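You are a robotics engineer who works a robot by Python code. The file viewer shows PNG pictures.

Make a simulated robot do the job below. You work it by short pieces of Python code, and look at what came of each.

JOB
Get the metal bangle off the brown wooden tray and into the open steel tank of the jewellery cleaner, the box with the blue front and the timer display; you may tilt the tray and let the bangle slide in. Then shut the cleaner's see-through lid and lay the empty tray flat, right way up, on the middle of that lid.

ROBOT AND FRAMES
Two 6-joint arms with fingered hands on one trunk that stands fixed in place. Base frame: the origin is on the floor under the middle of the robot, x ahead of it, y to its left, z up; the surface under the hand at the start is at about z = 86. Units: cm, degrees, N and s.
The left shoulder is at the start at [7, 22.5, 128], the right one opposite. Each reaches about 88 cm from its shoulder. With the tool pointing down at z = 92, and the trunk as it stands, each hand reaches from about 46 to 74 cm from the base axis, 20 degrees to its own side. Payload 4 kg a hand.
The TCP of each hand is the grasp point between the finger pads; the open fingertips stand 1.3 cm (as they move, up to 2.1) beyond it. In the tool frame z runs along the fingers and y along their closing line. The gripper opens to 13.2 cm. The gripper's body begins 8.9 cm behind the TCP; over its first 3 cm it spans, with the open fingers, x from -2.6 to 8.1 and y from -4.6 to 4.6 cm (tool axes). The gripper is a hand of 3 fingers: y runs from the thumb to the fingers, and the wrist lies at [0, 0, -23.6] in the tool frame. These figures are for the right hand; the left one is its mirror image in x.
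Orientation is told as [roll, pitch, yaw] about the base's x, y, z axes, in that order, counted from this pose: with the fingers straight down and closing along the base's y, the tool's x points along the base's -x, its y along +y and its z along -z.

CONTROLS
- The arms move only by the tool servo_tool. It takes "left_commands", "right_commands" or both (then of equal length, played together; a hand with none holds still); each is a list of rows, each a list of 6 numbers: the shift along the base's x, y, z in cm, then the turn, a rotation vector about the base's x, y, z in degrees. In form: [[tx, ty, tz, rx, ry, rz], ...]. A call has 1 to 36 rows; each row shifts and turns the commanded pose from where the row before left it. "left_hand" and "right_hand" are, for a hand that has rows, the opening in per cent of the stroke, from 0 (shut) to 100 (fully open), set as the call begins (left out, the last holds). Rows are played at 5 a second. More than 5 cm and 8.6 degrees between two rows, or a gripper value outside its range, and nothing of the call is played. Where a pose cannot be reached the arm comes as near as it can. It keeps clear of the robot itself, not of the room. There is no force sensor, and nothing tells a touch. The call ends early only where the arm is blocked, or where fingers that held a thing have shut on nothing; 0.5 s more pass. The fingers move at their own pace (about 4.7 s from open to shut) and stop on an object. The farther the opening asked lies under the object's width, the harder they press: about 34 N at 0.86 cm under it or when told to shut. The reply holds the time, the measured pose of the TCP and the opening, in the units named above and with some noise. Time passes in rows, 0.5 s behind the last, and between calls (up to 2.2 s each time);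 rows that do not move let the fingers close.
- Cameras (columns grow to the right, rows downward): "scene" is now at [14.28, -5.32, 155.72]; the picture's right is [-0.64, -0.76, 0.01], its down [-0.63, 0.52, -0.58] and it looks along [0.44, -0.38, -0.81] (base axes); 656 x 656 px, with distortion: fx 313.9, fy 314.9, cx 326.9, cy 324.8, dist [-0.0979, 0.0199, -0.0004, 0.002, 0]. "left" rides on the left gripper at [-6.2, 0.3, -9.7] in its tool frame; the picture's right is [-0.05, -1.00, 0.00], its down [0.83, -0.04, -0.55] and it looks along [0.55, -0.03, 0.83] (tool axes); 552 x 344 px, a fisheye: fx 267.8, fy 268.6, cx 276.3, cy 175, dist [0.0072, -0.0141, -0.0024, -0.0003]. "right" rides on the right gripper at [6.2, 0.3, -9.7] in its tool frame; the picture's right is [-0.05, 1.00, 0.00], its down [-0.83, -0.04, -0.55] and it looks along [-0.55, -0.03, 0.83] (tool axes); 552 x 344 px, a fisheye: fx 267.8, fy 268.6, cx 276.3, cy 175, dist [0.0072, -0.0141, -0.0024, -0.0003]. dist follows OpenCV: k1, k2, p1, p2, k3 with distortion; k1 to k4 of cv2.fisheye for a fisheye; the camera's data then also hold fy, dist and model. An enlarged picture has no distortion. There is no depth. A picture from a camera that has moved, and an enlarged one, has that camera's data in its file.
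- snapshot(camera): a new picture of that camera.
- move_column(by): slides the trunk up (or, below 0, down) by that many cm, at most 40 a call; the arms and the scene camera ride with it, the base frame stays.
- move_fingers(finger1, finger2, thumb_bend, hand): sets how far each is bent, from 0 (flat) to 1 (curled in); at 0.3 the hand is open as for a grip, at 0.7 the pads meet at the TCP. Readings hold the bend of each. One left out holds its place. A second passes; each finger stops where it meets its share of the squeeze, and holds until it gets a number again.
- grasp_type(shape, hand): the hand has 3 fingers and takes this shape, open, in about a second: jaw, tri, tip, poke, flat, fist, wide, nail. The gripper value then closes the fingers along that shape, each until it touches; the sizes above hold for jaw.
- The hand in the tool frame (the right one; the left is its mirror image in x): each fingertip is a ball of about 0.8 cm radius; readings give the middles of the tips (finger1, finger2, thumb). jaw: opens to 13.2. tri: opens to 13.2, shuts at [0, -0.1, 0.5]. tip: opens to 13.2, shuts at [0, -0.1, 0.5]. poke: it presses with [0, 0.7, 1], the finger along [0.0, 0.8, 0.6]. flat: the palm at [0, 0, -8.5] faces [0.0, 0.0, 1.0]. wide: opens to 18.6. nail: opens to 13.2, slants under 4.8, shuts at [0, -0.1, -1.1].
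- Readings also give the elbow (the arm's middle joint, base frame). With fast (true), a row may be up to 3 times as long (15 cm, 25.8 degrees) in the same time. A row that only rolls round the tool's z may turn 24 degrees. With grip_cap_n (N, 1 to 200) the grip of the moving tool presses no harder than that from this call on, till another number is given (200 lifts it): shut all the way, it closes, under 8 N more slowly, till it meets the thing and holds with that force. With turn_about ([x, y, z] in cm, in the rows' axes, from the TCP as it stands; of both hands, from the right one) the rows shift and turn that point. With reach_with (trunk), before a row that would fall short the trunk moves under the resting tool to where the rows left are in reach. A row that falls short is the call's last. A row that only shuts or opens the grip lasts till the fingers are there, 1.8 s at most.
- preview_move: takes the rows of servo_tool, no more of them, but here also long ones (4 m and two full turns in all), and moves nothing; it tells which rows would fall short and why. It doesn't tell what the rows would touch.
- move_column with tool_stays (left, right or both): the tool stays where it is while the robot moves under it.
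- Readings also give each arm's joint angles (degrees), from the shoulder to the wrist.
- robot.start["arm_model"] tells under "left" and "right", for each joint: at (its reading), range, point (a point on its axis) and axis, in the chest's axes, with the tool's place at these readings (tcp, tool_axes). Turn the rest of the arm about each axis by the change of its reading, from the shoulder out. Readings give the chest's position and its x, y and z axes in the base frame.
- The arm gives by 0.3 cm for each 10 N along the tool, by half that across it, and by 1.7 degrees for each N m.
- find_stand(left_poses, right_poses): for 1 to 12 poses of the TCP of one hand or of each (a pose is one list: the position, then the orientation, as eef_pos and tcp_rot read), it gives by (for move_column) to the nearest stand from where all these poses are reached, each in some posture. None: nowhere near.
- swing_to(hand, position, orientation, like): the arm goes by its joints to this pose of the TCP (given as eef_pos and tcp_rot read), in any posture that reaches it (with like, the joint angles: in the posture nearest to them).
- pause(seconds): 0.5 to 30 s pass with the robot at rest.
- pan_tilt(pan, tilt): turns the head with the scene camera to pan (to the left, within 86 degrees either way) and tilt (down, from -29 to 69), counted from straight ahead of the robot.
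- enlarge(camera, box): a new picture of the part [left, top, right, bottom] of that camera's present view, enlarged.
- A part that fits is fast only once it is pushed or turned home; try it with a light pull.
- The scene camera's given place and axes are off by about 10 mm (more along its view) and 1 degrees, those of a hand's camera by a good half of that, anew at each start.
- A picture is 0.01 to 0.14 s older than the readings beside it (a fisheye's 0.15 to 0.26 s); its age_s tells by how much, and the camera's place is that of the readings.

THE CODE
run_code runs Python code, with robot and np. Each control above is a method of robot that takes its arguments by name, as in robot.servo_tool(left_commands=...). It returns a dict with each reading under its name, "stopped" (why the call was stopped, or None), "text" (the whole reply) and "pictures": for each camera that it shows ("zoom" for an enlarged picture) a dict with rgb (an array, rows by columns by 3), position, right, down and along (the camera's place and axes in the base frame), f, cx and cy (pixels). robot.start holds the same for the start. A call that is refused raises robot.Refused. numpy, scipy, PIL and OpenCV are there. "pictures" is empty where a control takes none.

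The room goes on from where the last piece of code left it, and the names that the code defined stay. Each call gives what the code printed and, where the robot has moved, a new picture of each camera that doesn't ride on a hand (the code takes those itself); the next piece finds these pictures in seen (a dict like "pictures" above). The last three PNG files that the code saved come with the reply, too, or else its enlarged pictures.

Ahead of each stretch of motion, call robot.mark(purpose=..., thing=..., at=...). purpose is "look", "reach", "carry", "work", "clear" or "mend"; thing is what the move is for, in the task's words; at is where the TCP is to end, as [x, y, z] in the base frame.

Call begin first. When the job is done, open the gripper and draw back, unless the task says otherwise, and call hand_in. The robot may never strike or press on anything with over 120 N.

Request:
begin()

```text
The code runs in /workdir/runs/start0.
time: 0.0
left_eef_pos: [54.64, 22.52, 123.54]
left_tcp_rot: [0.1, 0.0, 0.0]
left_finger_gap: 13.17
left_shape: jaw
left_bend: [0.3, 0.3, 0.3]
left_fingertips: [[-1.18, 7.42, 0.49], [1.2, 7.39, 0.52], [0.0, -7.48, 0.46]]
left_joint angles: [159.1, 0.0, 0.0, 90.6, 0.0, -67.5, 90.0]
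left_elbow: [21.16, 22.32, 156.97]
right_eef_pos: [46.58, -39.62, 123.17]
right_tcp_rot: [-0.2, 2.8, 0.4]
right_finger_gap: 13.18
right_shape: jaw
right_bend: [0.3, 0.3, 0.3]
right_fingertips: [[1.18, 7.37, 0.43], [-1.15, 7.38, 0.47], [-0.03, -7.55, 0.36]]
right_joint angles: [171.9, 34.5, 0.0, 99.3, -35.7, -76.0, -85.0]
right_elbow: [13.51, -40.74, 153.7]
trunk travel left (down, up): [-81.3, 2.7]
chest position: [2.42, 0.03, 128.0]
chest axes: [[0.9998, 0.0001, -0.0191], [-0.0001, 1.0, 0.0001], [0.0191, -0.0001, 0.9998]]
head pan, tilt: [-40.1, 53.6]
at 0 s; pictures: scene
```

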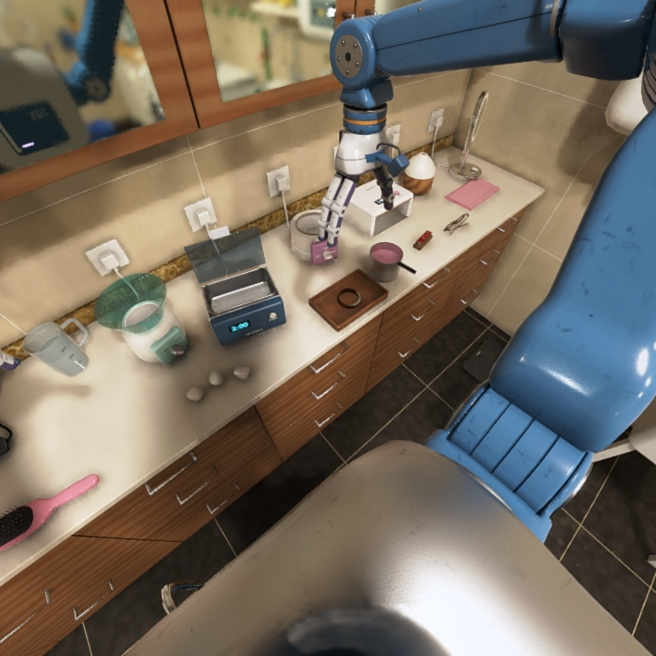

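```python
import numpy as np, cv2
from PIL import Image
print(robot.start.keys())
p=robot.start['pictures']['scene']
print({k:v for k,v in p.items() if k!='rgb'})
print(robot.start['arm_model'])
z1=robot.enlarge(camera='scene',box=[170,215,310,355])
z2=robot.enlarge(camera='scene',box=[290,225,430,365])
z3=robot.enlarge(camera='scene',box=[150,150,450,450])
for z in (z1,z2,z3): print({k:v for k,v in z['pictures']['zoom'].items() if k!='rgb'}, z['pictures']['zoom']['rgb'].shape)
```

```text
dict_keys(['stopped', 'text', 'time', 'left_eef_pos', 'left_tcp_rot', 'left_finger_gap', 'left_shape', 'left_bend', 'left_fingertips', 'left_joint angles', 'left_elbow', 'right_eef_pos', 'right_tcp_rot', 'right_finger_gap', 'right_shape', 'right_bend', 'right_fingertips', 'right_joint angles', 'right_elbow', 'trunk travel left (down, up)', 'chest position', 'chest axes', 'head pan, tilt', 'pictures', 'arm_model'])
{'position': array([ 14.28,  -5.32, 155.72]), 'right': array([-0.6442, -0.7648,  0.0122]), 'down': array([-0.6267,  0.5186, -0.5816]), 'along': array([ 0.4385, -0.3823, -0.8134]), 'f': 313.9, 'cx': 326.9, 'cy': 324.8, 'fy': 314.9, 'dist': array([-0.0979,  0.0199, -0.0004,  0.002 ,  0.    ]), 'model': 'radial', 'age_s': 0.042}
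{'left': {'at': [159.12, 0.0, 0.0, 90.61, 0.0, -67.49, 90.0], 'range': [[-66.0, 170.0], [-23.0, 147.0], [0.0, 0.0], [2.0, 144.0], [-164.0, 164.0], [-115.0, 115.0], [-172.0, 172.0]], 'point': [[4.56, 15.51, 0.13], [4.56, 22.51, 0.13], [7.83, 22.51, 9.24], [18.3, 22.51, 29.47], [28.87, 22.51, 28.74], [49.1, 22.51, 21.21], [49.3, 22.51, 15.71]], 'axis': [[0.0, -1.0, 0.0001], [-0.9409, 0.0, 0.3386], [0.0, 0.0, 0.0], [0.0, 1.0, -0.0001], [-0.9373, 0.0, 0.3487], [0.0, -1.0, 0.0], [-0.0368, 0.0, 0.9993]], 'slides': [False, False, False, False, False, False, False], 'tcp': [49.97, 22.51, -2.41], 'tool_axes': [[-0.9993, 0.0, -0.0368], [0.0, 1.0, 0.0], [0.0368, 0.0, -0.9993]]}, 'right': {'at': [171.9, 34.49, 0.0, 99.33, -35.72, -76.01, -85.04], 'range': [[-66.0, 170.0], [-23.0, 147.0], [0.0, 0.0], [2.0, 144.0], [-164.0, 164.0], [-115.0, 115.0], [-172.0, 172.0]], 'point': [[4.56, -15.49, 0.13], [4.56, -22.49, 0.14], [5.53, -27.97, 8.05], [10.78, -40.75, 26.16], [21.34, -41.5, 25.95], [42.13, -39.52, 20.49], [42.07, -39.54, 14.99]], 'axis': [[0.0, -1.0, 0.0001], [0.9925, 0.0, -0.122], [0.0, 0.0, 0.0], [0.0691, 0.8243, 0.562], [0.9631, 0.0918, -0.2531], [0.0958, -0.9954, 0.0035], [-0.0113, -0.0046, -0.9999]], 'slides': [False, False, False, False, False, False, False], 'tcp': [41.86, -39.63, -3.15], 'tool_axes': [[-0.9999, -0.0093, 0.0114], [-0.0094, 0.9999, -0.0045], [-0.0113, -0.0046, -0.9999]]}}
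{'position': array([ 14.28,  -5.32, 155.72]), 'right': array([-0.6442, -0.7648,  0.0122]), 'down': array([-0.6267,  0.5186, -0.5816]), 'along': array([ 0.4385, -0.3823, -0.8134]), 'f': 1406.9, 'cx': 731.7, 'cy': 513.0, 'age_s': 0.042} (656, 656, 3)
{'position': array([ 14.28,  -5.32, 155.72]), 'right': array([-0.6442, -0.7648,  0.0122]), 'down': array([-0.6267,  0.5186, -0.5816]), 'along': array([ 0.4385, -0.3823, -0.8134]), 'f': 1447.5, 'cx': 172.3, 'cy': 467.9, 'age_s': 0.042} (656, 656, 3)
{'position': array([ 14.28,  -5.32, 155.72]), 'right': array([-0.6442, -0.7648,  0.0122]), 'down': array([-0.6267,  0.5186, -0.5816]), 'along': array([ 0.4385, -0.3823, -0.8134]), 'f': 649.3, 'cx': 390.8, 'cy': 384.1, 'age_s': 0.042} (656, 656, 3)
at 0 s; pictures: 002_zoom.png, 003_zoom.png, 004_zoom.png
```

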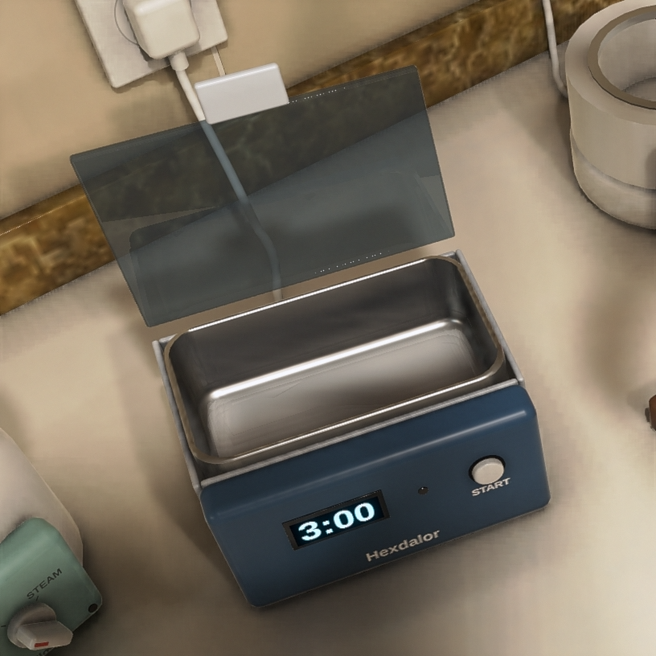

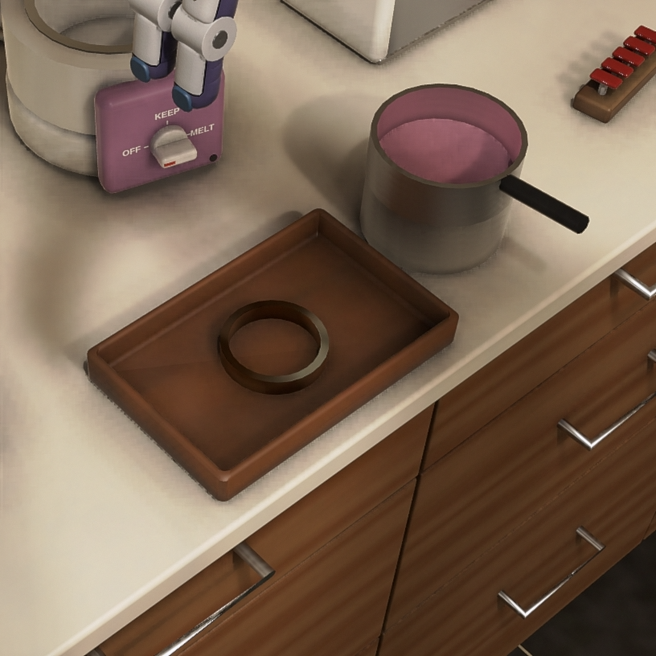

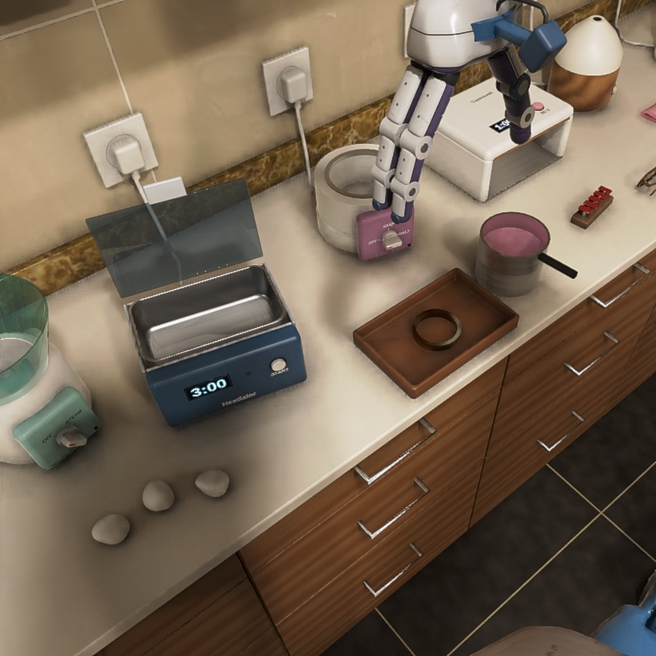

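```python
S0=p
Z1=z1['pictures']['zoom'];Z2=z2['pictures']['zoom'];Z3=z3['pictures']['zoom']
r=robot.snapshot(camera='right'); R0=r['pictures']['right']
l=robot.snapshot(camera='left'); L0=l['pictures']['left']
for q in (R0,L0): print({k:v for k,v in q.items() if k!='rgb'})
Image.fromarray(R0['rgb']).resize((1104,688),Image.LANCZOS).save('r0.png')
Image.fromarray(L0['rgb']).resize((1104,688),Image.LANCZOS).save('l0.png')
def ray(P,u,v):
    f=P['f'];fy=P.get('fy',f)
    K=np.array([[f,0,P['cx']],[0,fy,P['cy']],[0,0,1.]])
    pt=np.array([[[u,v]]],float)
    if 'dist' in P:
        if P['model']=='radial': x,y=cv2.undistortPoints(pt,K,np.array(P['dist']))[0,0]
        else: x,y=cv2.fisheye.undistortPoints(pt,K,np.array(P['dist']))[0,0]
    else: x,y=(u-P['cx'])/f,(v-P['cy'])/fy
    d=x*np.array(P['right'])+y*np.array(P['down'])+np.array(P['along'])
    return np.array(P['position'],float),d/np.linalg.norm(d)
def onz(P,u,v,z):
    o,d=ray(P,u,v); return o+d*(z-o[2])/d[2]
def proj(P,X):
    X=np.atleast_2d(np.array(X,float))-P['position']
    c=np.stack([X@P['right'],X@P['down'],X@P['along']],1)
    f=P['f'];fy=P.get('fy',f)
    K=np.array([[f,0,P['cx']],[0,fy,P['cy']],[0,0,1.]])
    if 'dist' in P:
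        if P['model']=='radial': return cv2.projectPoints(c,np.zeros(3),np.zeros(3),K,np.array(P['dist']))[0][:,0]
        return cv2.fisheye.projectPoints(c[:,None],np.zeros(3),np.zeros(3),K,np.array(P['dist']))[0][:,0]
    return np.stack([c[:,0]/c[:,2]*f+P['cx'],c[:,1]/c[:,2]*fy+P['cy']],1)
def tri(*obs):
    A=np.zeros((3,3));b=np.zeros(3);rs=[]
    for P,u,v in obs:
        o,d=ray(P,u,v);M=np.eye(3)-np.outer(d,d);A+=M;b+=M@o;rs.append((o,M))
    X=np.linalg.solve(A,b)
    return X,[float(np.linalg.norm(M@(X-o))) for o,M in rs]
np.set_printoptions(precision=2,suppress=True)
for n,(u,v) in dict(a=(88,355),b=(319,208),c=(459,314),d=(224,483)).items(): print(n,onz(Z2,u,v,88))
print(onz(Z2,273,345,87))
for uv in [(252,608),(550,503)]: print(onz(Z1,*uv,86))
```

```text
{'position': array([ 40.89, -39.39, 133.19]), 'right': array([ 0.0427,  0.9991, -0.0046]), 'down': array([ 0.8573, -0.0342,  0.5137]), 'along': array([ 0.513 , -0.0259, -0.858 ]), 'f': 267.8, 'cx': 276.3, 'cy': 175.0, 'fy': 268.6, 'dist': array([ 0.0072, -0.0141, -0.0024, -0.0003]), 'model': 'fisheye', 'age_s': 0.21}
{'position': array([ 60.85,  22.75, 133.24]), 'right': array([ 5.320e-02, -9.985e-01, -9.000e-04]), 'down': array([-0.8299, -0.0447,  0.5562]), 'along': array([-0.5554, -0.0288, -0.8311]), 'f': 267.8, 'cx': 276.3, 'cy': 175.0, 'fy': 268.6, 'dist': array([ 0.0072, -0.0141, -0.0024, -0.0003]), 'model': 'fisheye', 'age_s': 0.177}
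a [ 60.52 -38.64  88.  ]
b [ 60.76 -58.23  88.  ]
c [ 48.41 -58.56  88.  ]
d [ 48.09 -38.74  88.  ]
[ 54.52 -48.5   87.  ]
[ 64.39 -12.36  86.  ]
[ 59.52 -30.02  86.  ]
at 0 s; pictures: r0.png, l0.png
```

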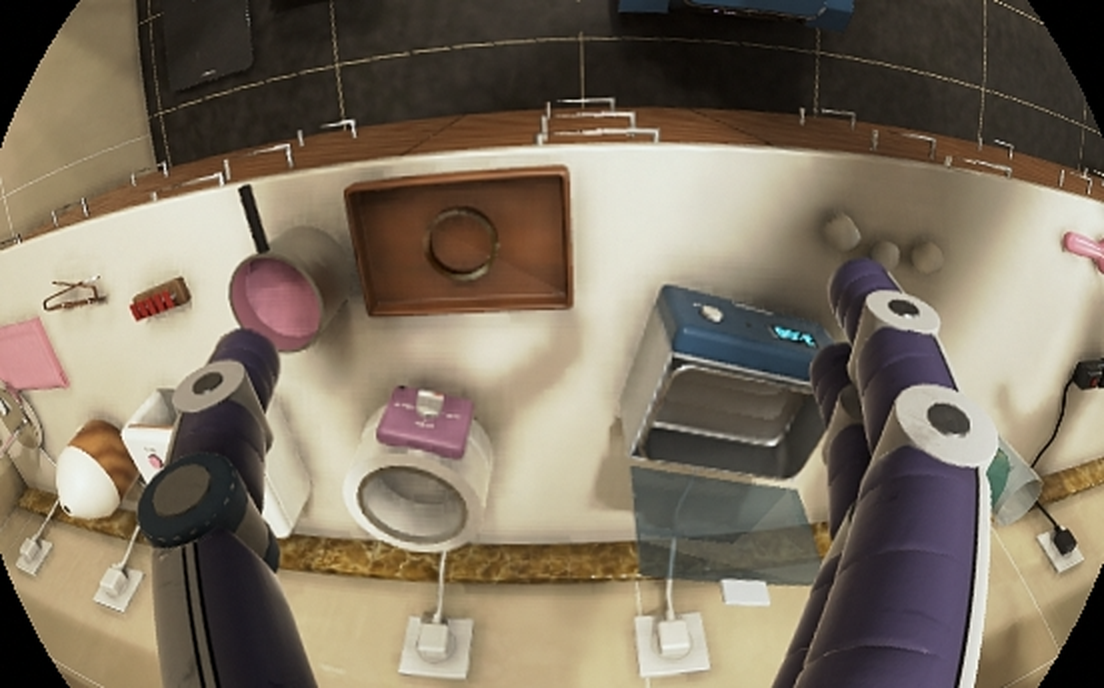

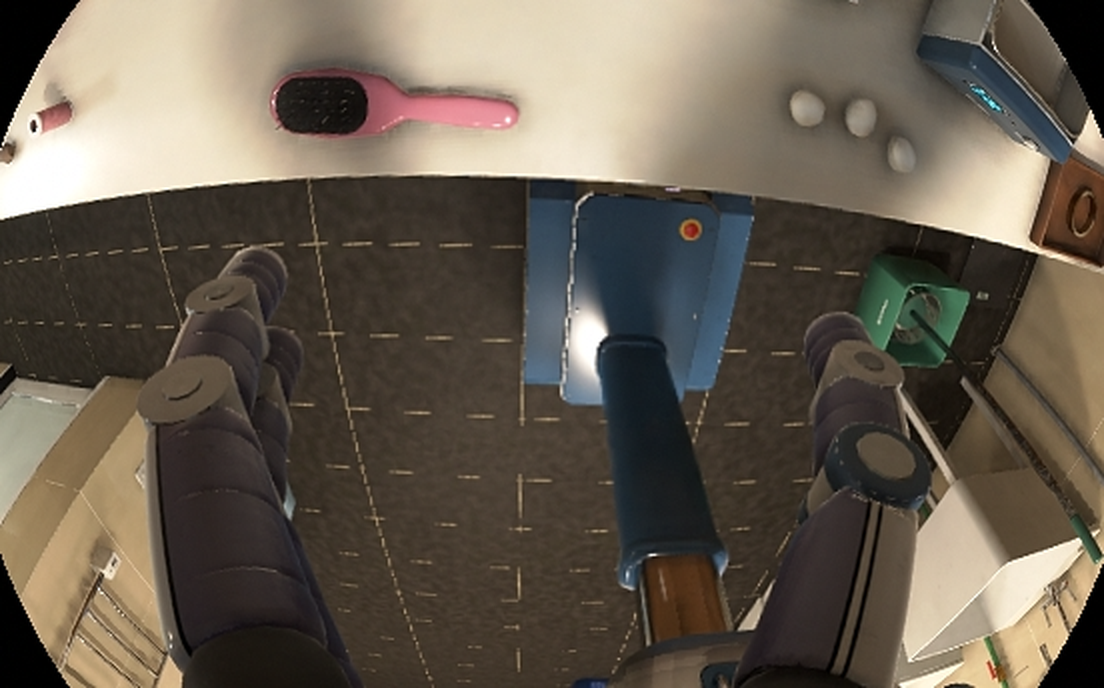

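```python
a=robot.enlarge(camera='right',box=[160,65,300,175]);RZ1=a['pictures']['zoom']
a=robot.enlarge(camera='right',box=[290,130,450,320]);RZ2=a['pictures']['zoom']
for q in (RZ1,RZ2): print({k:v for k,v in q.items() if k!='rgb'},q['rgb'].shape)
def save(P,name,s=2):
    im=Image.fromarray(P['rgb']); im.resize((int(im.width*s),int(im.height*s)),Image.LANCZOS).save(name)
save(RZ1,'a.png');save(RZ2,'b.png')
```

```text
{'position': array([ 40.89, -39.39, 133.19]), 'right': array([ 0.04,  1.  , -0.  ]), 'down': array([ 0.86, -0.03,  0.51]), 'along': array([ 0.51, -0.03, -0.86]), 'f': 939.2, 'cx': 463.6, 'cy': 494.5, 'age_s': 0.21} (552, 552, 3)
{'position': array([ 40.89, -39.39, 133.19]), 'right': array([ 0.04,  1.  , -0.  ]), 'down': array([ 0.86, -0.03,  0.51]), 'along': array([ 0.51, -0.03, -0.86]), 'f': 599.2, 'cx': 0.1, 'cy': 118.6, 'age_s': 0.21} (552, 552, 3)
at 0 s; pictures: a.png, b.png
```

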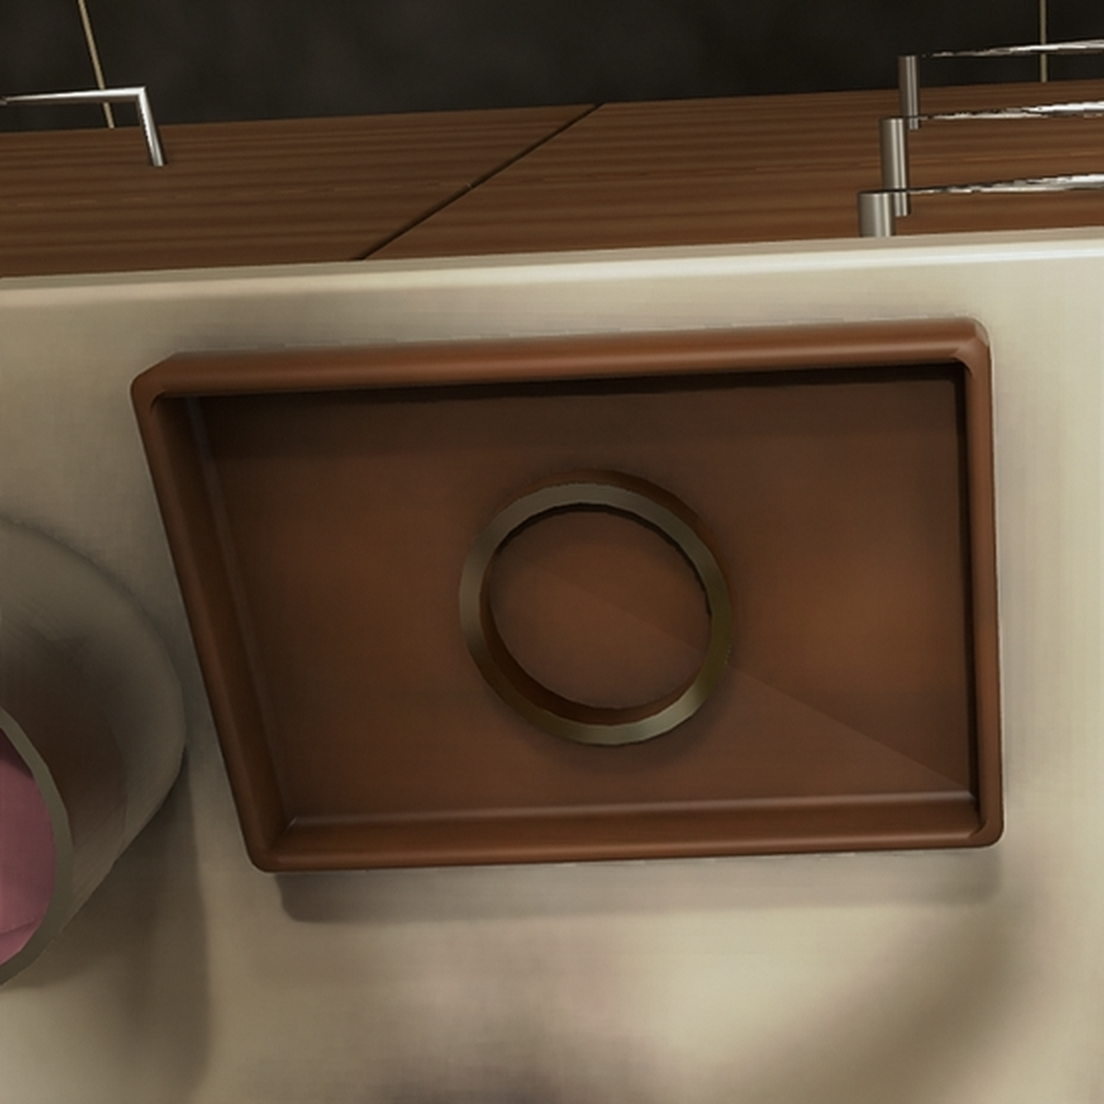

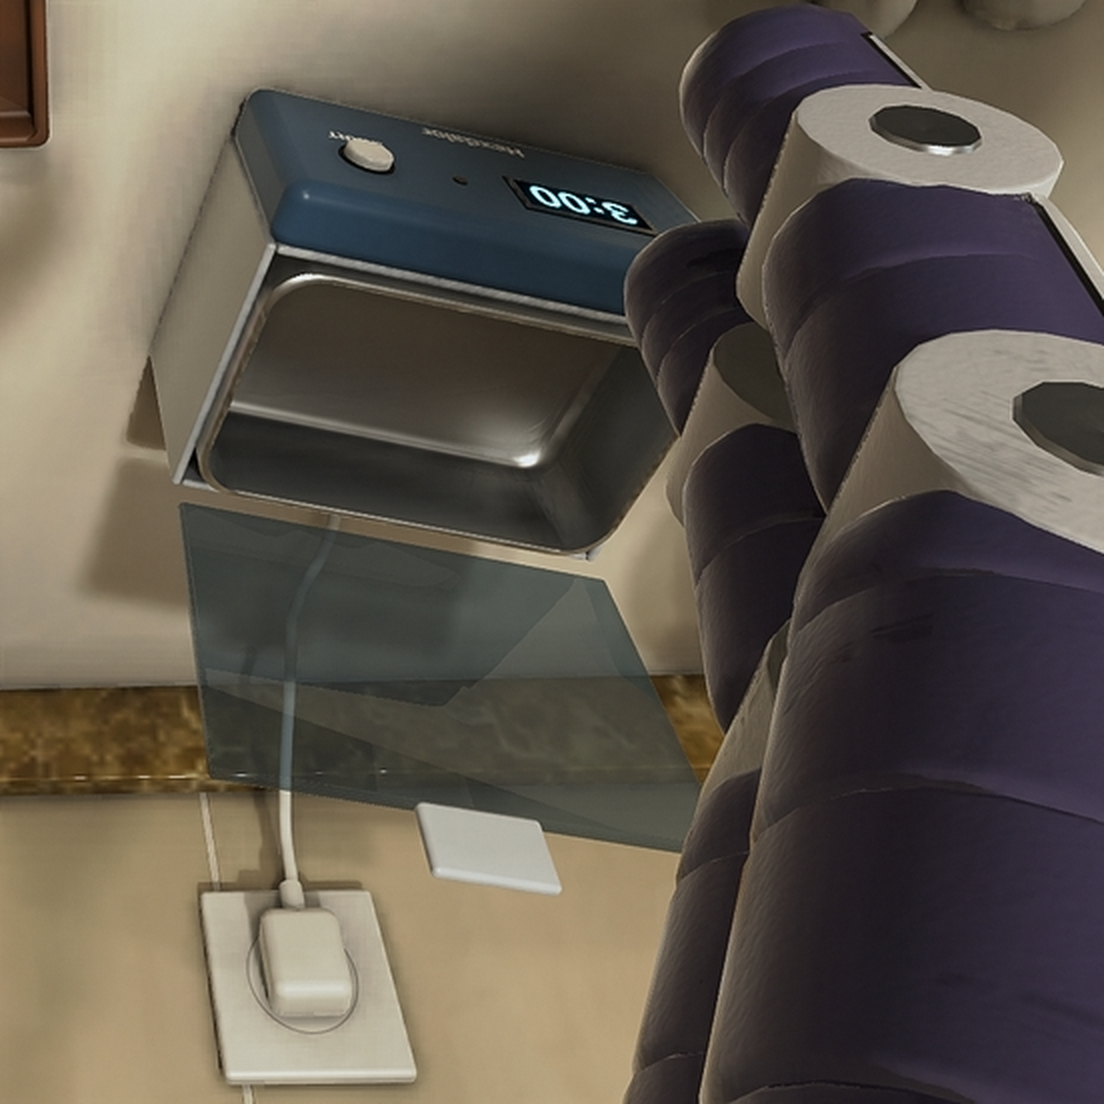

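```python
def T(n,P,uv,Q,uv2,s=2):
    X,e=tri((P,*uv),(Q,uv2[0]/s,uv2[1]/s));print(n,X,np.round(e,2));return X
# tray top outer corners
T('tray far-left',Z2,(90,354),RZ1,(996,838))
T('tray far-right',Z2,(319,210),RZ1,(258,864))
T('tray near-right',Z2,(456,315),RZ1,(140,385))
T('tray near-left',Z2,(224,481),RZ1,(980,345))
T('tray floor far-right',Z2,(320,234),RZ1,(296,820))
T('bangle top c',Z2,(274,341),RZ1,(595,614))
T('button',Z1,(488,470),RZ2,(368,154))
T('led',Z1,(423,490),RZ2,(460,180))
T('body back right top',Z1,(459,251),RZ2,(177,483))
T('body back left top',Z1,(155,343),RZ2,(590,558))
T('body front right top',Z1,(521,381),RZ2,(273,246))
T('lid bot right',Z1,(455,236),RZ2,(180,503))
T('lid bot left',Z1,(148,327),RZ2,(603,580))
T('lid top right',Z1,(417,66),RZ2,(210,777))
T('tab top right',Z1,(277,63),RZ2,(433,876))
T('tab top left',Z1,(195,83),RZ2,(561,893))
T('tab bot right',Z1,(288,103),RZ2,(416,803))
T('tab bot left',Z1,(207,124),RZ2,(540,822))
T('front bottom right',Z1,(550,503),RZ2,(252,90))
save(Z1,'a.png');save(Z2,'b.png')
```

```text
tray far-left [ 62.44 -39.08  87.15] [1.19 1.19]
tray far-right [ 63.96 -60.46  84.61] [1. 1.]
tray near-right [ 50.79 -60.57  84.49] [0.75 0.75]
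tray near-left [ 49.97 -39.25  86.37] [1. 1.]
tray floor far-right [ 62.8  -59.38  83.93] [1.13 1.13]
bangle top c [ 56.75 -49.61  85.14] [0.95 0.95]
button [ 61.44 -26.64  91.46] [1.1 1.1]
led [ 62.61 -22.98  91.56] [1.15 1.15]
body back right top [ 74.   -33.84  95.44] [1.27 1.27]
body back left top [ 78.9  -16.1   95.42] [1.3 1.3]
body front right top [ 63.34 -30.72  94.72] [1.17 1.17]
lid bot right [ 74.06 -33.84  96.59] [1.23 1.23]
lid bot left [ 78.81 -16.13  96.78] [1.27 1.27]
lid top right [ 74.55 -34.16 108.51] [1.15 1.15]
tab top right [ 76.68 -27.48 110.61] [1.14 1.14]
tab top left [ 77.74 -23.39 110.66] [1.09 1.09]
tab bot right [ 76.59 -27.34 108.2 ] [1.15 1.15]
tab bot left [ 77.64 -23.18 108.28] [1.15 1.15]
front bottom right [ 61.28 -30.08  85.35] [1.18 1.18]
at 0 s; pictures: a.png, b.png
```

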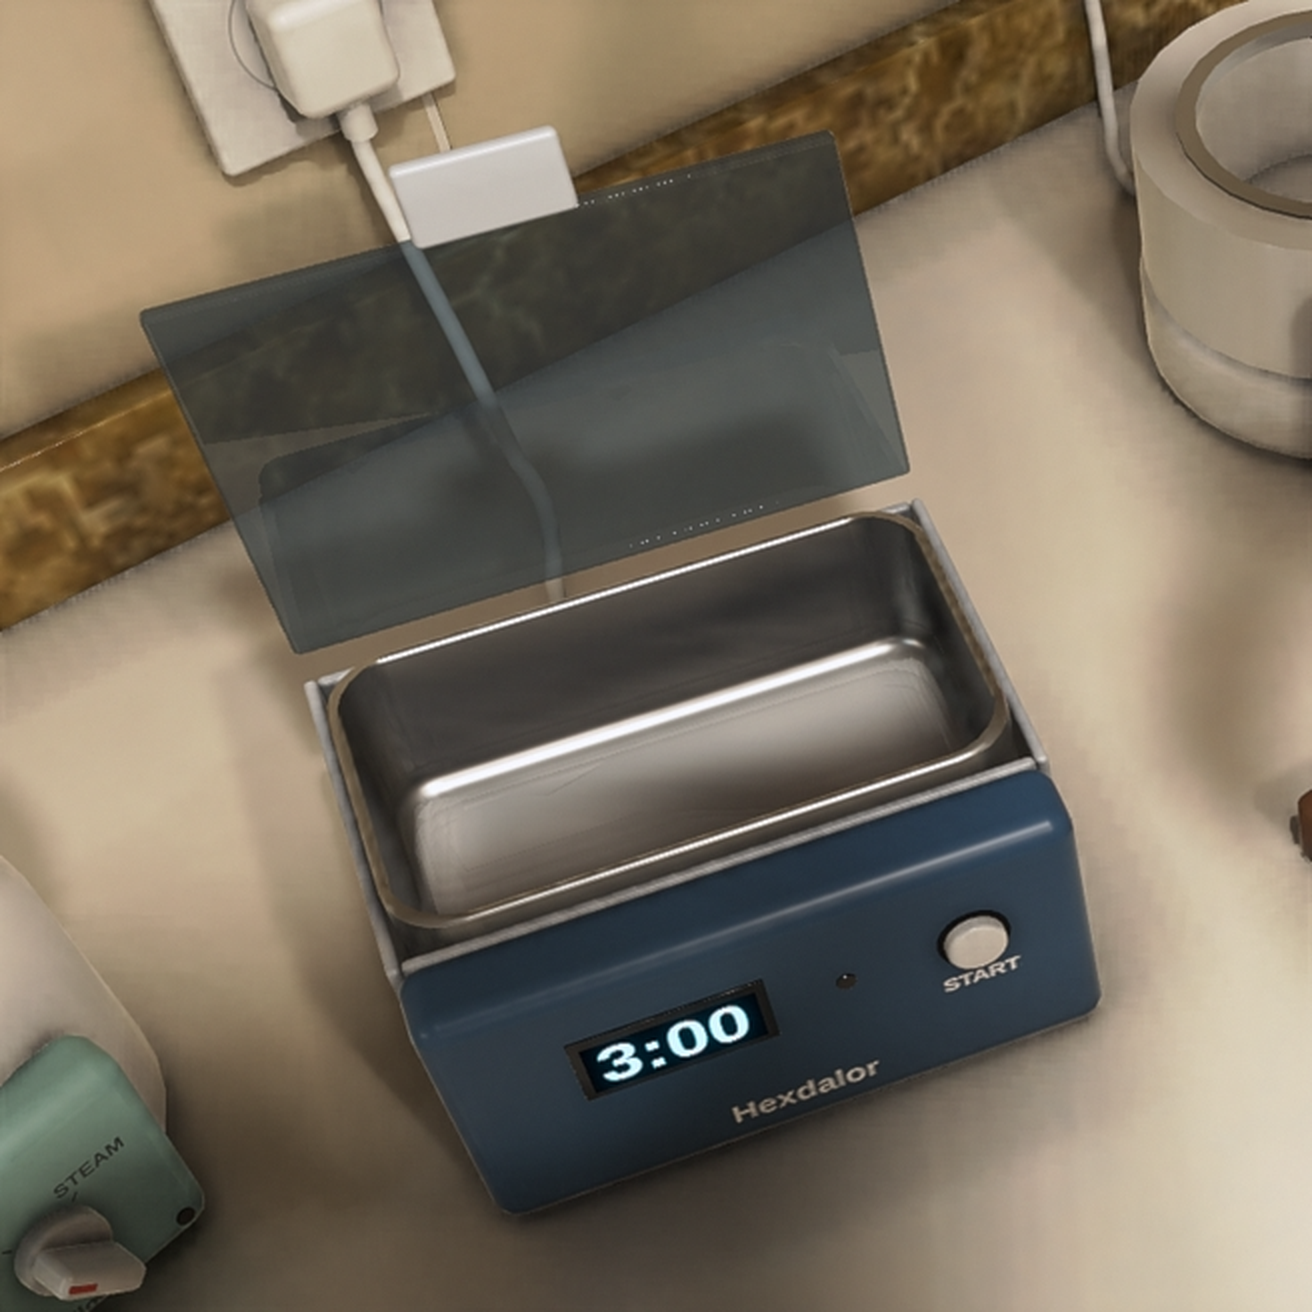

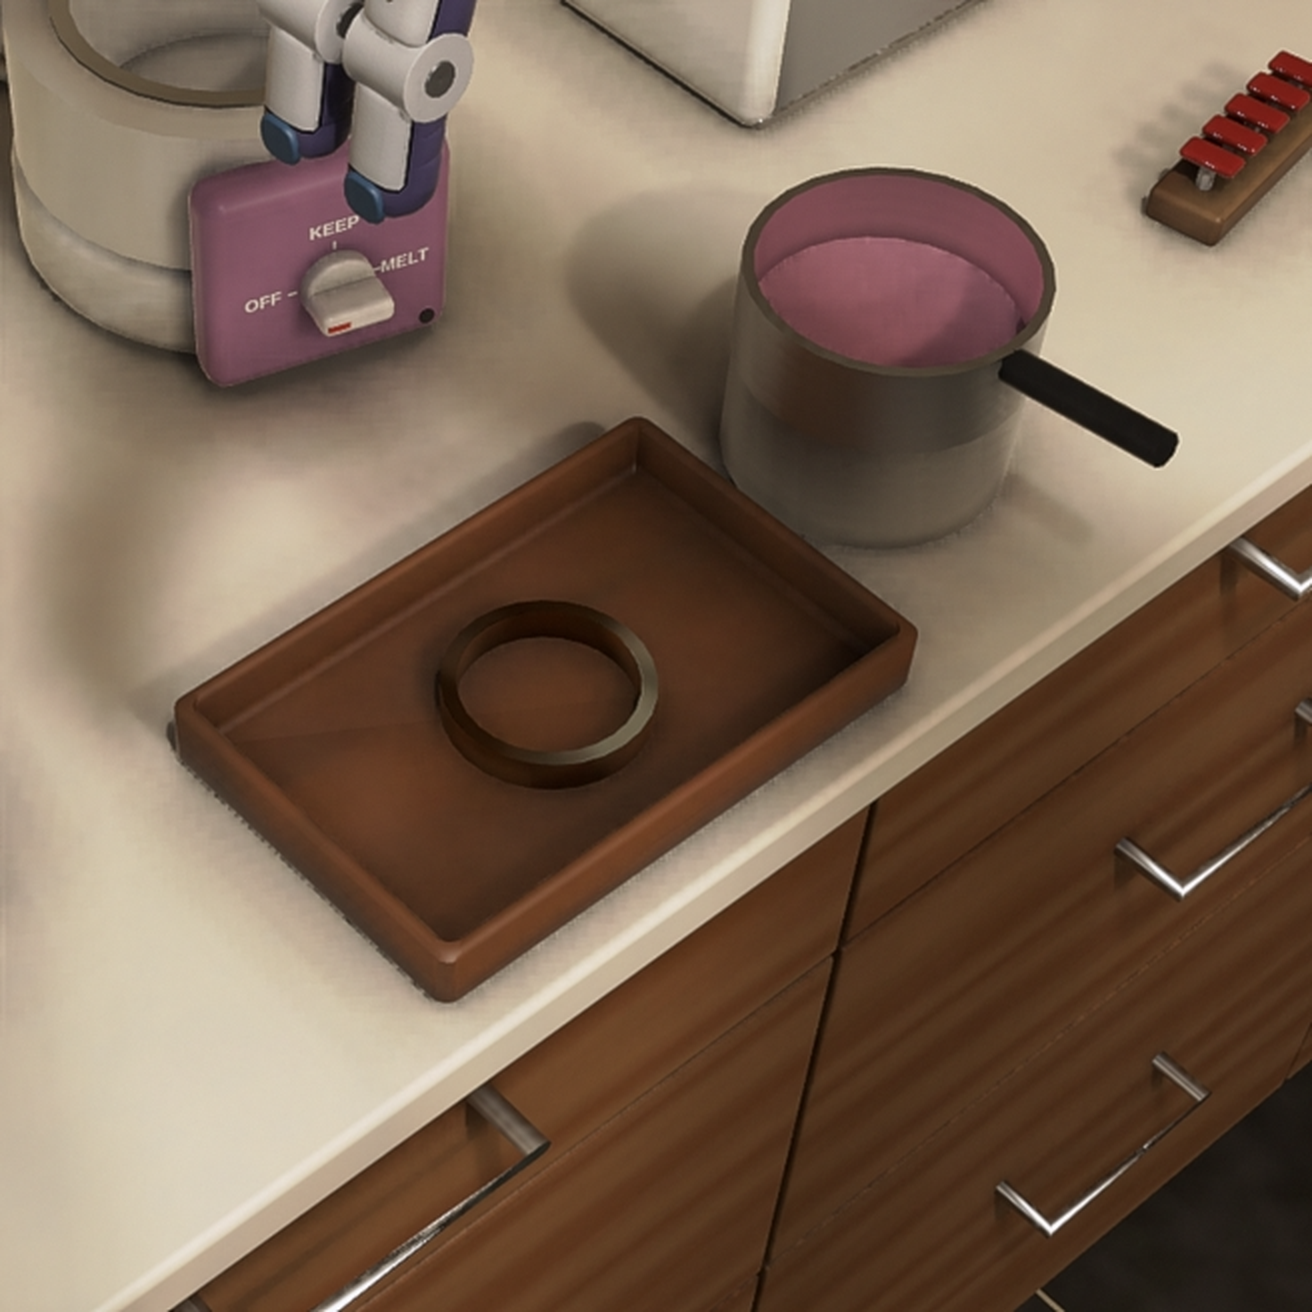

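```python
from scipy.spatial.transform import Rotation as Rot
from scipy.optimize import least_squares
T('socket bl',Z1,(114,88),RZ2,(370,890))
T('socket br',Z1,(228,39),RZ2,(200,892))
for uv in [(0,201),(200,128),(330,92)]:
    o,d=ray(S0,*uv)
    print([ (o+d*(x-o[0])/d[0]) for x in (65,70,75,80)])
R_base=np.diag([-1.,1,-1])
def Rtool(rpy): return Rot.from_euler('xyz',rpy,degrees=True).as_matrix()@R_base
def rpy_of(R): return Rot.from_matrix(R@R_base.T).as_euler('xyz',degrees=True)
st=robot.start
Rr=Rtool(st['right_tcp_rot']);pr=np.array(st['right_eef_pos'])
print(pr+Rr@[6.2,0.3,-9.7],R0['position'],Rr.T@(R0['position']-pr))
AM=st['arm_model']['right']
def fk(q,rd=st,dz=0):
    Rm=np.eye(3);t=np.zeros(3);pts=[]
    for i in range(7):
        ax=np.array(AM['axis'][i]);pt=np.array(AM['point'][i])
        pts.append(Rm@pt+t)
        if np.linalg.norm(ax)<.5: continue
        Ri=Rot.from_rotvec(ax/np.linalg.norm(ax)*np.radians(q[i]-AM['at'][i])).as_matrix()
        t=Rm@(pt-Ri@pt)+t;Rm=Rm@Ri
    C=np.array(rd['chest axes']).T;c=np.array(rd['chest position'])+[0,0,dz]
    return C@(Rm@AM['tcp']+t)+c, C@Rm@np.array(AM['tool_axes']).T,[C@x+c for x in pts]
P_,R_,pts=fk(st['right_joint angles']);print(P_,rpy_of(R_),np.array(pts))
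def ik(p,R,q0,dz=0,rd=st):
    idx=[0,1,3,4,5,6]
    def f(x):
        q=np.zeros(7);q[idx]=x;P,Rm,_=fk(q,rd,dz)
        return np.r_[P-p,20*Rot.from_matrix(Rm@R.T).as_rotvec()]
    s=least_squares(f,np.array(q0,float)[idx]);q=np.zeros(7);q[idx]=s.x
    return q,np.linalg.norm(s.fun)
def Rw(yaw,tilt=0,tyaw=-15.5):
    # tilt: fingers lean forward along heading tyaw
    ax=np.array([np.sin(np.radians(tyaw)),-np.cos(np.radians(tyaw)),0])
    return Rot.from_rotvec(ax*np.radians(tilt)).as_matrix()@Rtool([0,0,yaw])
print(Rw(-15,20)[:,2])
for dz in (0,-10,-20):
    q=st['right_joint angles'];print(dz)
    for p_,R in [([55,-49,100],Rw(-15)),([55,-49,88.5],Rw(-15)),([69,-23,104],Rw(-15.5,8)),([70,-23,91],Rw(-15.5,8)),([75,-25,114],Rw(-105.5,25)),([76,-25,109],Rw(-105.5,25)),([63,-21,98],Rw(-105.5,45)),([55,-49,88],Rw(-90)),([70,-23,99],Rw(-105.5)),([70,-23,106],Rw(-105.5))]:
        q,e=ik(np.array(p_),R,q,dz);print(p_,q.round(0),round(e,2),fk(q,st,dz)[2][3])
a=robot.enlarge(camera='scene',box=[300,130,420,250]);ZH=a['pictures']['zoom'];save(ZH,'a.png')
a=robot.enlarge(camera='scene',box=[0,0,230,230]);ZM=a['pictures']['zoom'];save(ZM,'b.png',1)
```

```text
socket bl [ 97.25 -23.95  98.76] [1.36 1.36]
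socket br [ 97.14 -32.06  98.78] [1.34 1.34]
[array([ 65.  ,   4.54, 136.  ]), array([ 70.  ,   5.51, 134.05]), array([ 75.  ,   6.49, 132.11]), array([ 80.  ,   7.46, 130.16])]
[array([ 65.  , -23.16, 136.2 ]), array([ 70.  , -24.92, 134.27]), array([ 75.  , -26.67, 132.35]), array([ 80.  , -28.43, 130.42])]
[array([ 65.  , -49.01, 135.88]), array([ 70.  , -53.32, 133.93]), array([ 75.  , -57.63, 131.97]), array([ 80.  , -61.94, 130.02])]
[ 40.86 -39.33 133.16] [ 40.89 -39.39 133.19] [ 6.17  0.24 -9.73]
[ 44.23 -39.6  124.06] [-0.22  1.71  0.48] [[  6.98 -15.46 128.04]
 [  6.98 -22.46 128.05]
 [  8.11 -27.94 135.94]
 [ 13.7  -40.73 153.94]
 [ 24.26 -41.48 153.53]
 [ 44.94 -39.5  147.69]
 [ 44.78 -39.52 142.19]]
[ 0.33 -0.09 -0.94]
0
[55, -49, 100] [127.  37.   0.  73. -27. -52. -88.] 0.0 [ 29.44 -41.71 141.25]
[55, -49, 88.5] [109.  33.   0.  65. -16. -42. -95.] 0.0 [ 33.45 -40.2  133.92]
[69, -23, 104] [118.  -0.   0.  58.  -3. -52. -73.] 0.0 [ 36.83 -22.24 140.65]
[70, -23, 91] [100.  -0.   0.  45.  -3. -47. -72.] 0.0 [ 39.29 -22.26 130.47]
[75, -25, 114] [126.  -0.   0.  58.  -9. -44.  21.] 0.0 [ 34.84 -22.38 144.59]
[76, -25, 109] [120.  -0.   0.  55. -10. -41.  22.] 0.0 [ 36.47 -22.38 141.47]
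[63, -21, 98] [ 126.  -14.    0.  108. -151.  -26.  178.] 0.0 [ 34.2  -14.91 143.92]
[55, -49, 88] [ 108.   33.    0.   65. -195.   41.  159.] 0.0 [ 33.6  -40.1  133.52]
[70, -23, 99] [ 101.    1.    0.   31. -180.   69.  195.] 0.0 [ 39.25 -22.74 131.01]
[70, -23, 106] [ 108.    1.    0.   33. -180.   75.  195.] 0.0 [ 38.6  -22.75 135.11]
-10
[55, -49, 100] [139.  36.   0.  73. -30. -63. -87.] 0.0 [ 26.36 -41.63 135.55]
[55, -49, 88.5] [125.  36.   0.  72. -26. -50. -89.] 0.0 [ 29.98 -41.61 130.46]
[69, -23, 104] [126.  -0.   0.  55.  -2. -64. -73.] 0.0 [ 34.79 -22.25 134.67]
[70, -23, 91] [113.  -0.   0.  53.  -3. -52. -73.] 0.0 [ 37.89 -22.25 127.77]
[75, -25, 114] [130.  -0.   0.  48.  -8. -58.  18.] 0.0 [ 33.52 -22.39 136.64]
[76, -25, 109] [126.  -0.   0.  49.  -8. -53.  19.] 0.0 [ 34.78 -22.39 134.69]
[63, -21, 98] [142. -15.   0. 113.  35.  15.  -8.] 0.0 [ 28.57 -14.08 140.7 ]
[55, -49, 88] [ 124.   36.    0.   72.  154.   50. -194.] 0.0 [ 30.17 -41.56 130.18]
[70, -23, 99] [ 110.    1.    0.   32.  180.   78. -165.] 0.0 [ 38.33 -22.74 126.23]
[70, -23, 106] [ 110.    0.    0.   20.  180.   91. -165.] 0.0 [ 38.3  -22.73 126.35]
-20
[55, -49, 100] [145.  33.   0.  66. -28. -76. -89.] 0.0 [ 24.73 -40.26 128.49]
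[55, -49, 88.5] [137.  37.   0.  73. -30. -62. -86.] 0.0 [ 26.75 -41.73 125.  ]
[69, -23, 104] [129.  -0.   0.  42.  -2. -80. -74.] 0.0 [ 33.98 -22.27 125.95]
[70, -23, 91] [122.  -0.   0.  52.  -2. -62. -73.] 0.0 [ 35.99 -22.25 122.48]
[75, -25, 114] [120.  -0.   0.  11.  -6. -85.  15.] 0.14 [ 36.32 -22.39 121.8 ]
[76, -25, 109] [125.  -0.   0.  29.  -7. -72.  16.] 0.0 [ 35.13 -22.39 124.09]
[63, -21, 98] [156. -15.   0. 112. -70.  -6.  94.] 0.0 [ 22.59 -14.27 135.23]
[55, -49, 88] [137.  37.   0.  73. -30. -61. -11.] 0.0 [ 26.88 -41.76 124.8 ]
[70, -23, 99] [108.   0.   0.  11.  -0. -97.  15.] 0.27 [ 38.54 -22.73 115.38]
[70, -23, 106] [ 115.    0.    0.   11.   -0. -101.   15.] 1.55 [ 37.57 -22.72 118.74]
at 0 s; pictures: a.png, b.png
```

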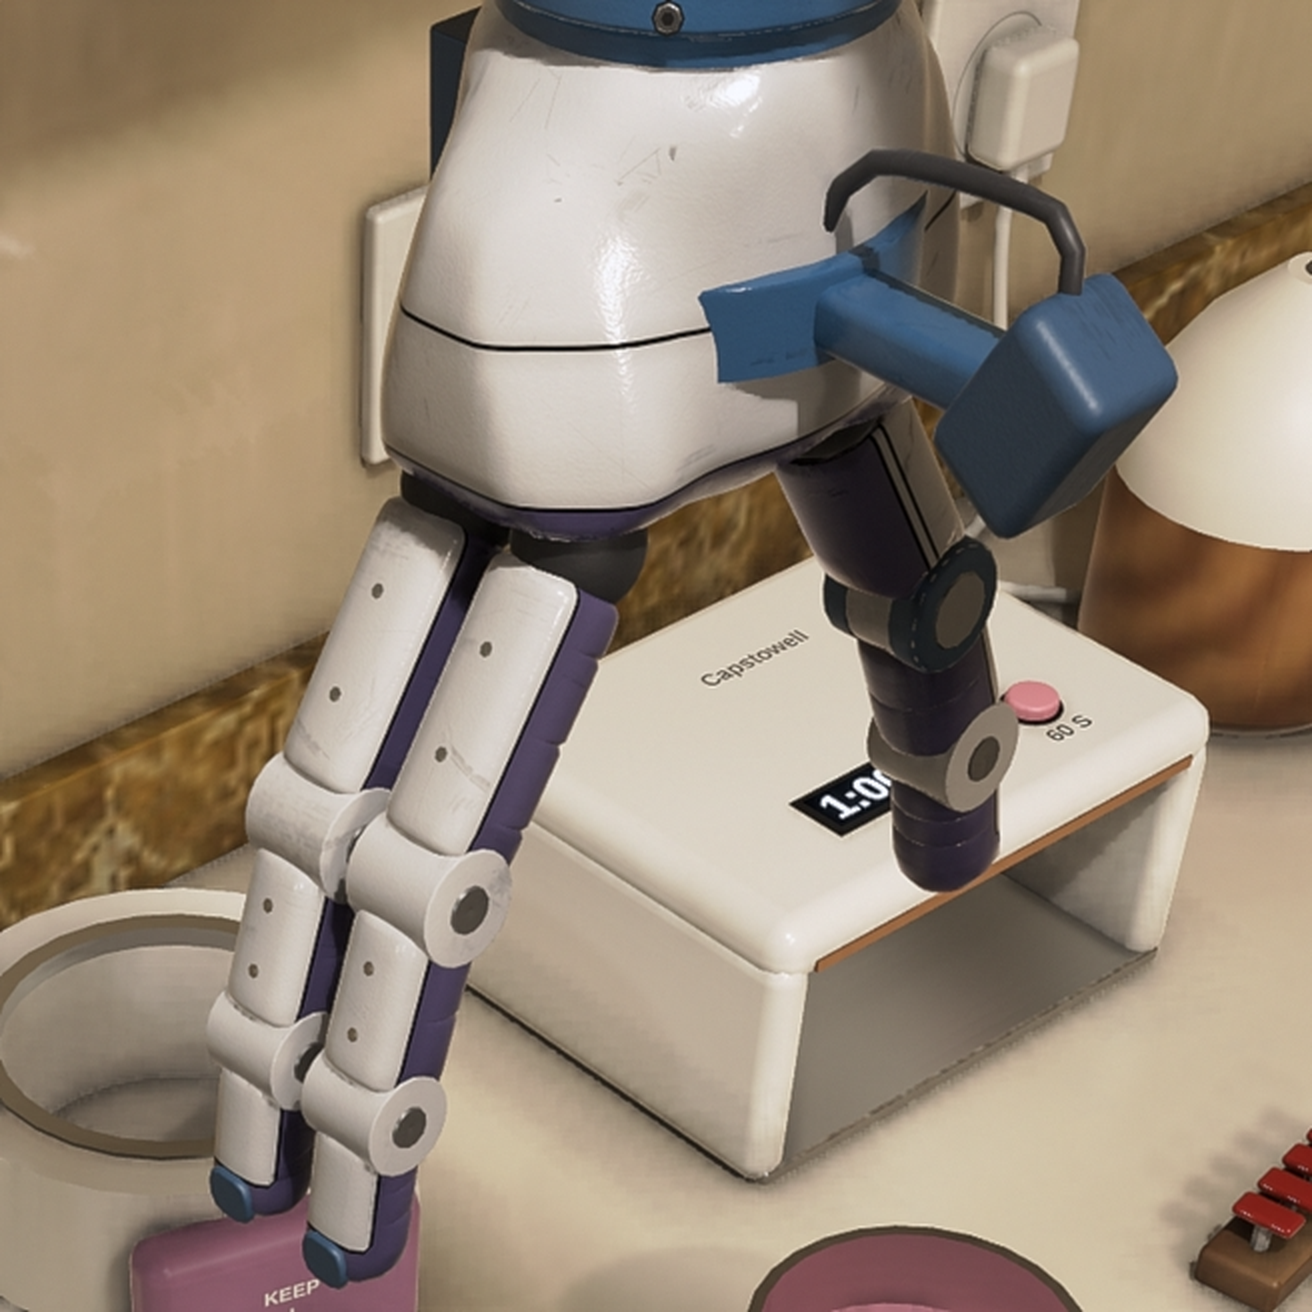

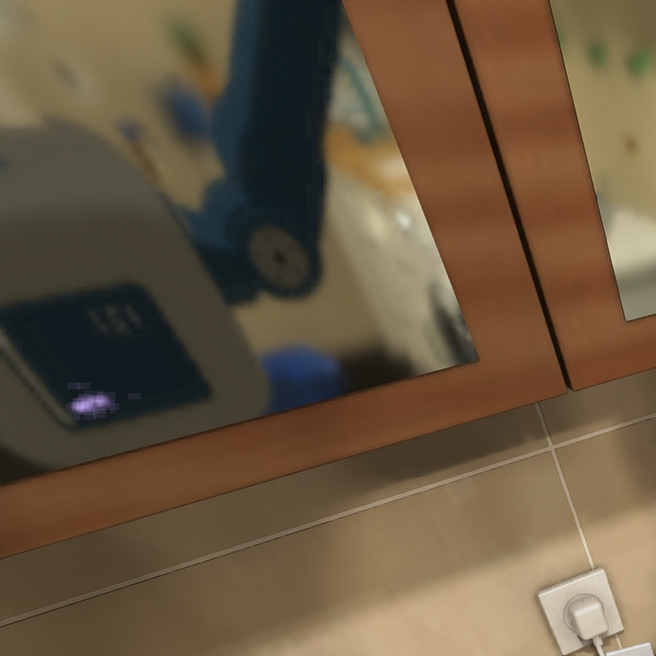

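```python
print(a['text'])
tips=np.array([pr+Rr@t for t in st['right_fingertips']]);print(tips)
print(proj(ZH,tips)*2)
print(proj(R0,tips)*2, proj(RZ2,tips)*2)
print(proj(S0,pr+Rr@[0,0,-23.6]))
pv=robot.preview_move(right_commands=[[8,-9,-22,0,-2.8,-15]]);print(pv)
```

```text
2.38 times; it has an f, cx and cy of its own
[[ 45.33 -32.26 122.77]
 [ 47.65 -32.23 122.62]
 [ 46.65 -47.17 122.84]]
[[ 316.16 1174.88]
 [ 221.47 1110.58]
 [ 911.84  787.74]]
[[866.   273.52]
 [844.65 354.8 ]
 [254.59 345.28]] [[ 799.94   42.63]
 [ 726.46  249.09]
 [-744.44  225.44]]
[[364.9   45.67]]
{'stopped': None, 'text': 'every row is in reach\nright fingertips at the last pose, as now bent (base frame): [[55.1, -41.2, 100.6], [57.4, -41.7, 100.6], [52.5, -55.9, 100.7]]', 'every row is in reach': '', 'right fingertips at the last pose, as now bent (base frame)': [[55.1, -41.2, 100.6], [57.4, -41.7, 100.6], [52.5, -55.9, 100.7]], 'pictures': {}}
at 0 s; pictures: scene
```

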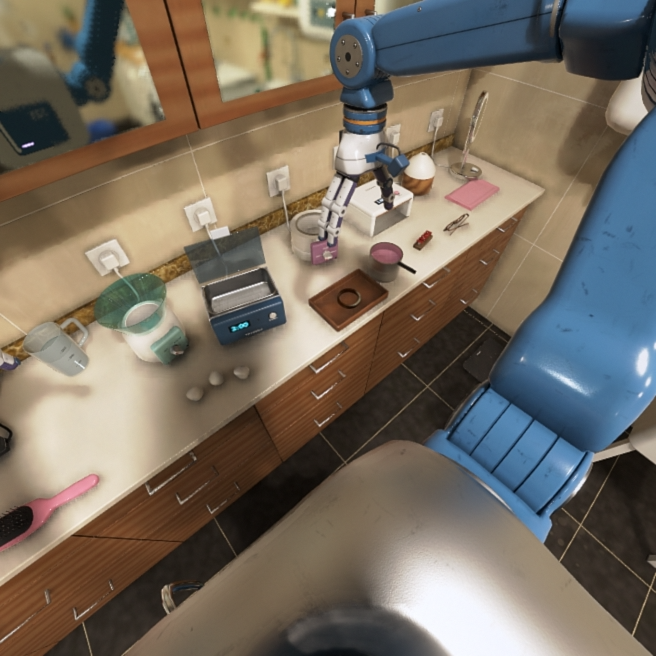

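```python
def corr(P,e):
    Q=dict(P);M=np.stack([P['right'],P['down'],P['along']],1)
    Q['position']=np.array(P['position'])+M@e[:3]
    M2=M@Rot.from_rotvec(np.radians(e[3:])).as_matrix()
    Q['right'],Q['down'],Q['along']=M2.T
    return Q
for P in (S0,Z1,Z2,Z3,ZH,ZM): P['cam']='s'
for P in (R0,RZ1,RZ2): P['cam']='r'
OBS={}
def add(n,P,u,v,s=2): OBS.setdefault(n,[]).append((P,(u+.5)/s-.5,(v+.5)/s-.5))
# tray: middle of the rim top at the corners
for n,a_,b_ in [('tFL',(186,708),(989,835)),('tFR',(638,424),(267,860)),('tNR',(907,630),(148,388)),('tNL',(449,951),(974,352)),('flFR',(636,470),(296,820)),('bang',(548,681),(595,614))]:
    add(n,Z2,*a_);add(n,RZ1,*b_)
for n,a_,b_ in [('button',(977,941),(368,154)),('led',(846,981),(460,180)),('bBR',(917,502),(179,482)),('bBL',(311,685),(590,558)),('bFR',(1041,763),(274,247)),('lBR',(909,472),(180,503)),('lBL',(297,654),(603,580)),('lTR',(833,132),(210,777)),('tabTR',(553,127),(433,876)),('tabTL',(390,166),(561,893)),('tabBR',(577,206),(416,803)),('tabBL',(414,248),(540,822)),('sBL',(228,177),(370,890)),('sBR',(456,78),(200,892))]:
    add(n,Z1,*a_);add(n,RZ2,*b_)
add('lTL',Z1,141,314);add('bFL',Z1,398,972)
KN=[(ZH,tips[0],358/2,1232/2),(ZH,tips[1],260/2,1168/2),(ZH,tips[2],945/2,843/2),(RZ2,tips[0],770/2,90/2),(RZ2,tips[1],700/2,290/2),(R0,tips[2],247/2,360/2)]
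LEVEL=[['tFL','tFR','tNR','tNL'],['bBR','bBL','bFR','bFL'],['lBR','lBL'],['lTR','lTL'],['tabTR','tabTL'],['sBL','sBR']]
RECT=[['tFL','tFR','tNR','tNL'],['bBR','bBL','bFL','bFR']]
PT={}
def BA():
    names=list(OBS)
    X0=[PT[n] if n in PT else (tri(*OBS[n])[0] if len(OBS[n])>1 else onz(*OBS[n][0],100)) for n in names]
    def f(x):
        E={'s':x[:6],'r':x[6:12]};X=dict(zip(names,x[12:].reshape(-1,3)))
        r=[x[:3]/[.7,.7,1.],x[3:6]/.7,x[6:9]/.4,x[9:12]/.4];C={}
        def res(P,Xp,u,v,sig):
            if id(P) not in C: C[id(P)]=corr(P,E[P['cam']])
            o,d=ray(C[id(P)],u,v);w=Xp-o;L=np.linalg.norm(w)
            return (w/L-d)*L/np.hypot(sig,L*0.001)
        for n in names:
            for P,u,v in OBS[n]: r.append(res(P,X[n],u,v,0.07))
        for P,Xp,u,v in KN: r.append(res(P,Xp,u,v,0.15))
        for g in LEVEL:
            z=np.array([X[n][2] for n in g]);r.append((z-z.mean())/0.05)
        for g in RECT:
            a,b,c,d=[X[n] for n in g];r.append((a-b+c-d)/.15);r.append([(np.linalg.norm(a-c)-np.linalg.norm(b-d))/.15])
        return np.concatenate(r)
    s=least_squares(f,np.r_[np.zeros(12),np.ravel(X0)],loss='soft_l1')
    global ES,ER
    ES,ER=s.x[:6],s.x[6:12];sd=np.sqrt(np.diag(np.linalg.pinv(s.jac.T@s.jac)))
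    print('cost',s.cost,'ES',ES,'ER',ER)
    for n,X,d in zip(names,s.x[12:].reshape(-1,3),sd[12:].reshape(-1,3)): PT[n]=X;print(n,X,d)
BA()
```

```text
cost 4.775426575473581 ES [-0.09 -0.2  -0.27  0.69 -0.71  0.3 ] ER [ 0.27 -0.35 -0.02  0.31 -0.09 -0.14]
tFL [ 62.01 -38.72  88.86] [0.46 0.21 0.7 ]
tFR [ 62.07 -57.74  88.86] [0.48 0.4  0.71]
tNR [ 49.94 -57.8   88.86] [0.33 0.4  0.7 ]
tNL [ 49.87 -38.77  88.86] [0.31 0.2  0.7 ]
flFR [ 61.59 -57.31  87.4 ] [0.58 0.51 0.98]
bang [ 55.97 -48.32  88.2 ] [0.41 0.3  0.8 ]
button [ 61.43 -26.41  92.43] [0.42 0.25 0.62]
led [ 62.69 -22.76  92.37] [0.44 0.29 0.63]
bBR [ 74.53 -33.49  95.71] [0.59 0.23 0.59]
bBL [ 79.43 -15.78  95.71] [0.66 0.41 0.59]
bFR [ 63.34 -30.4   95.7 ] [0.42 0.21 0.58]
lBR [ 74.55 -33.55  96.94] [0.59 0.23 0.6 ]
lBL [ 79.47 -15.76  96.94] [0.68 0.42 0.6 ]
lTR [ 75.67 -33.95 108.38] [0.57 0.2  0.43]
tabTR [ 77.7  -27.13 110.61] [0.57 0.25 0.38]
tabTL [ 78.77 -22.98 110.63] [0.59 0.3  0.38]
tabBR [ 77.51 -27.03 108.23] [0.59 0.26 0.42]
tabBL [ 78.55 -22.8  108.32] [0.61 0.3  0.43]
sBL [ 99.31 -23.51  98.23] [1.08 0.41 0.69]
sBR [ 99.32 -31.86  98.23] [1.08 0.34 0.69]
lTL [ 80.61 -16.12 108.38] [0.72 0.39 0.43]
bFL [ 68.21 -12.71  95.7 ] [0.51 0.43 0.59]
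at 0 s; pictures: none, as the robot has not moved
```

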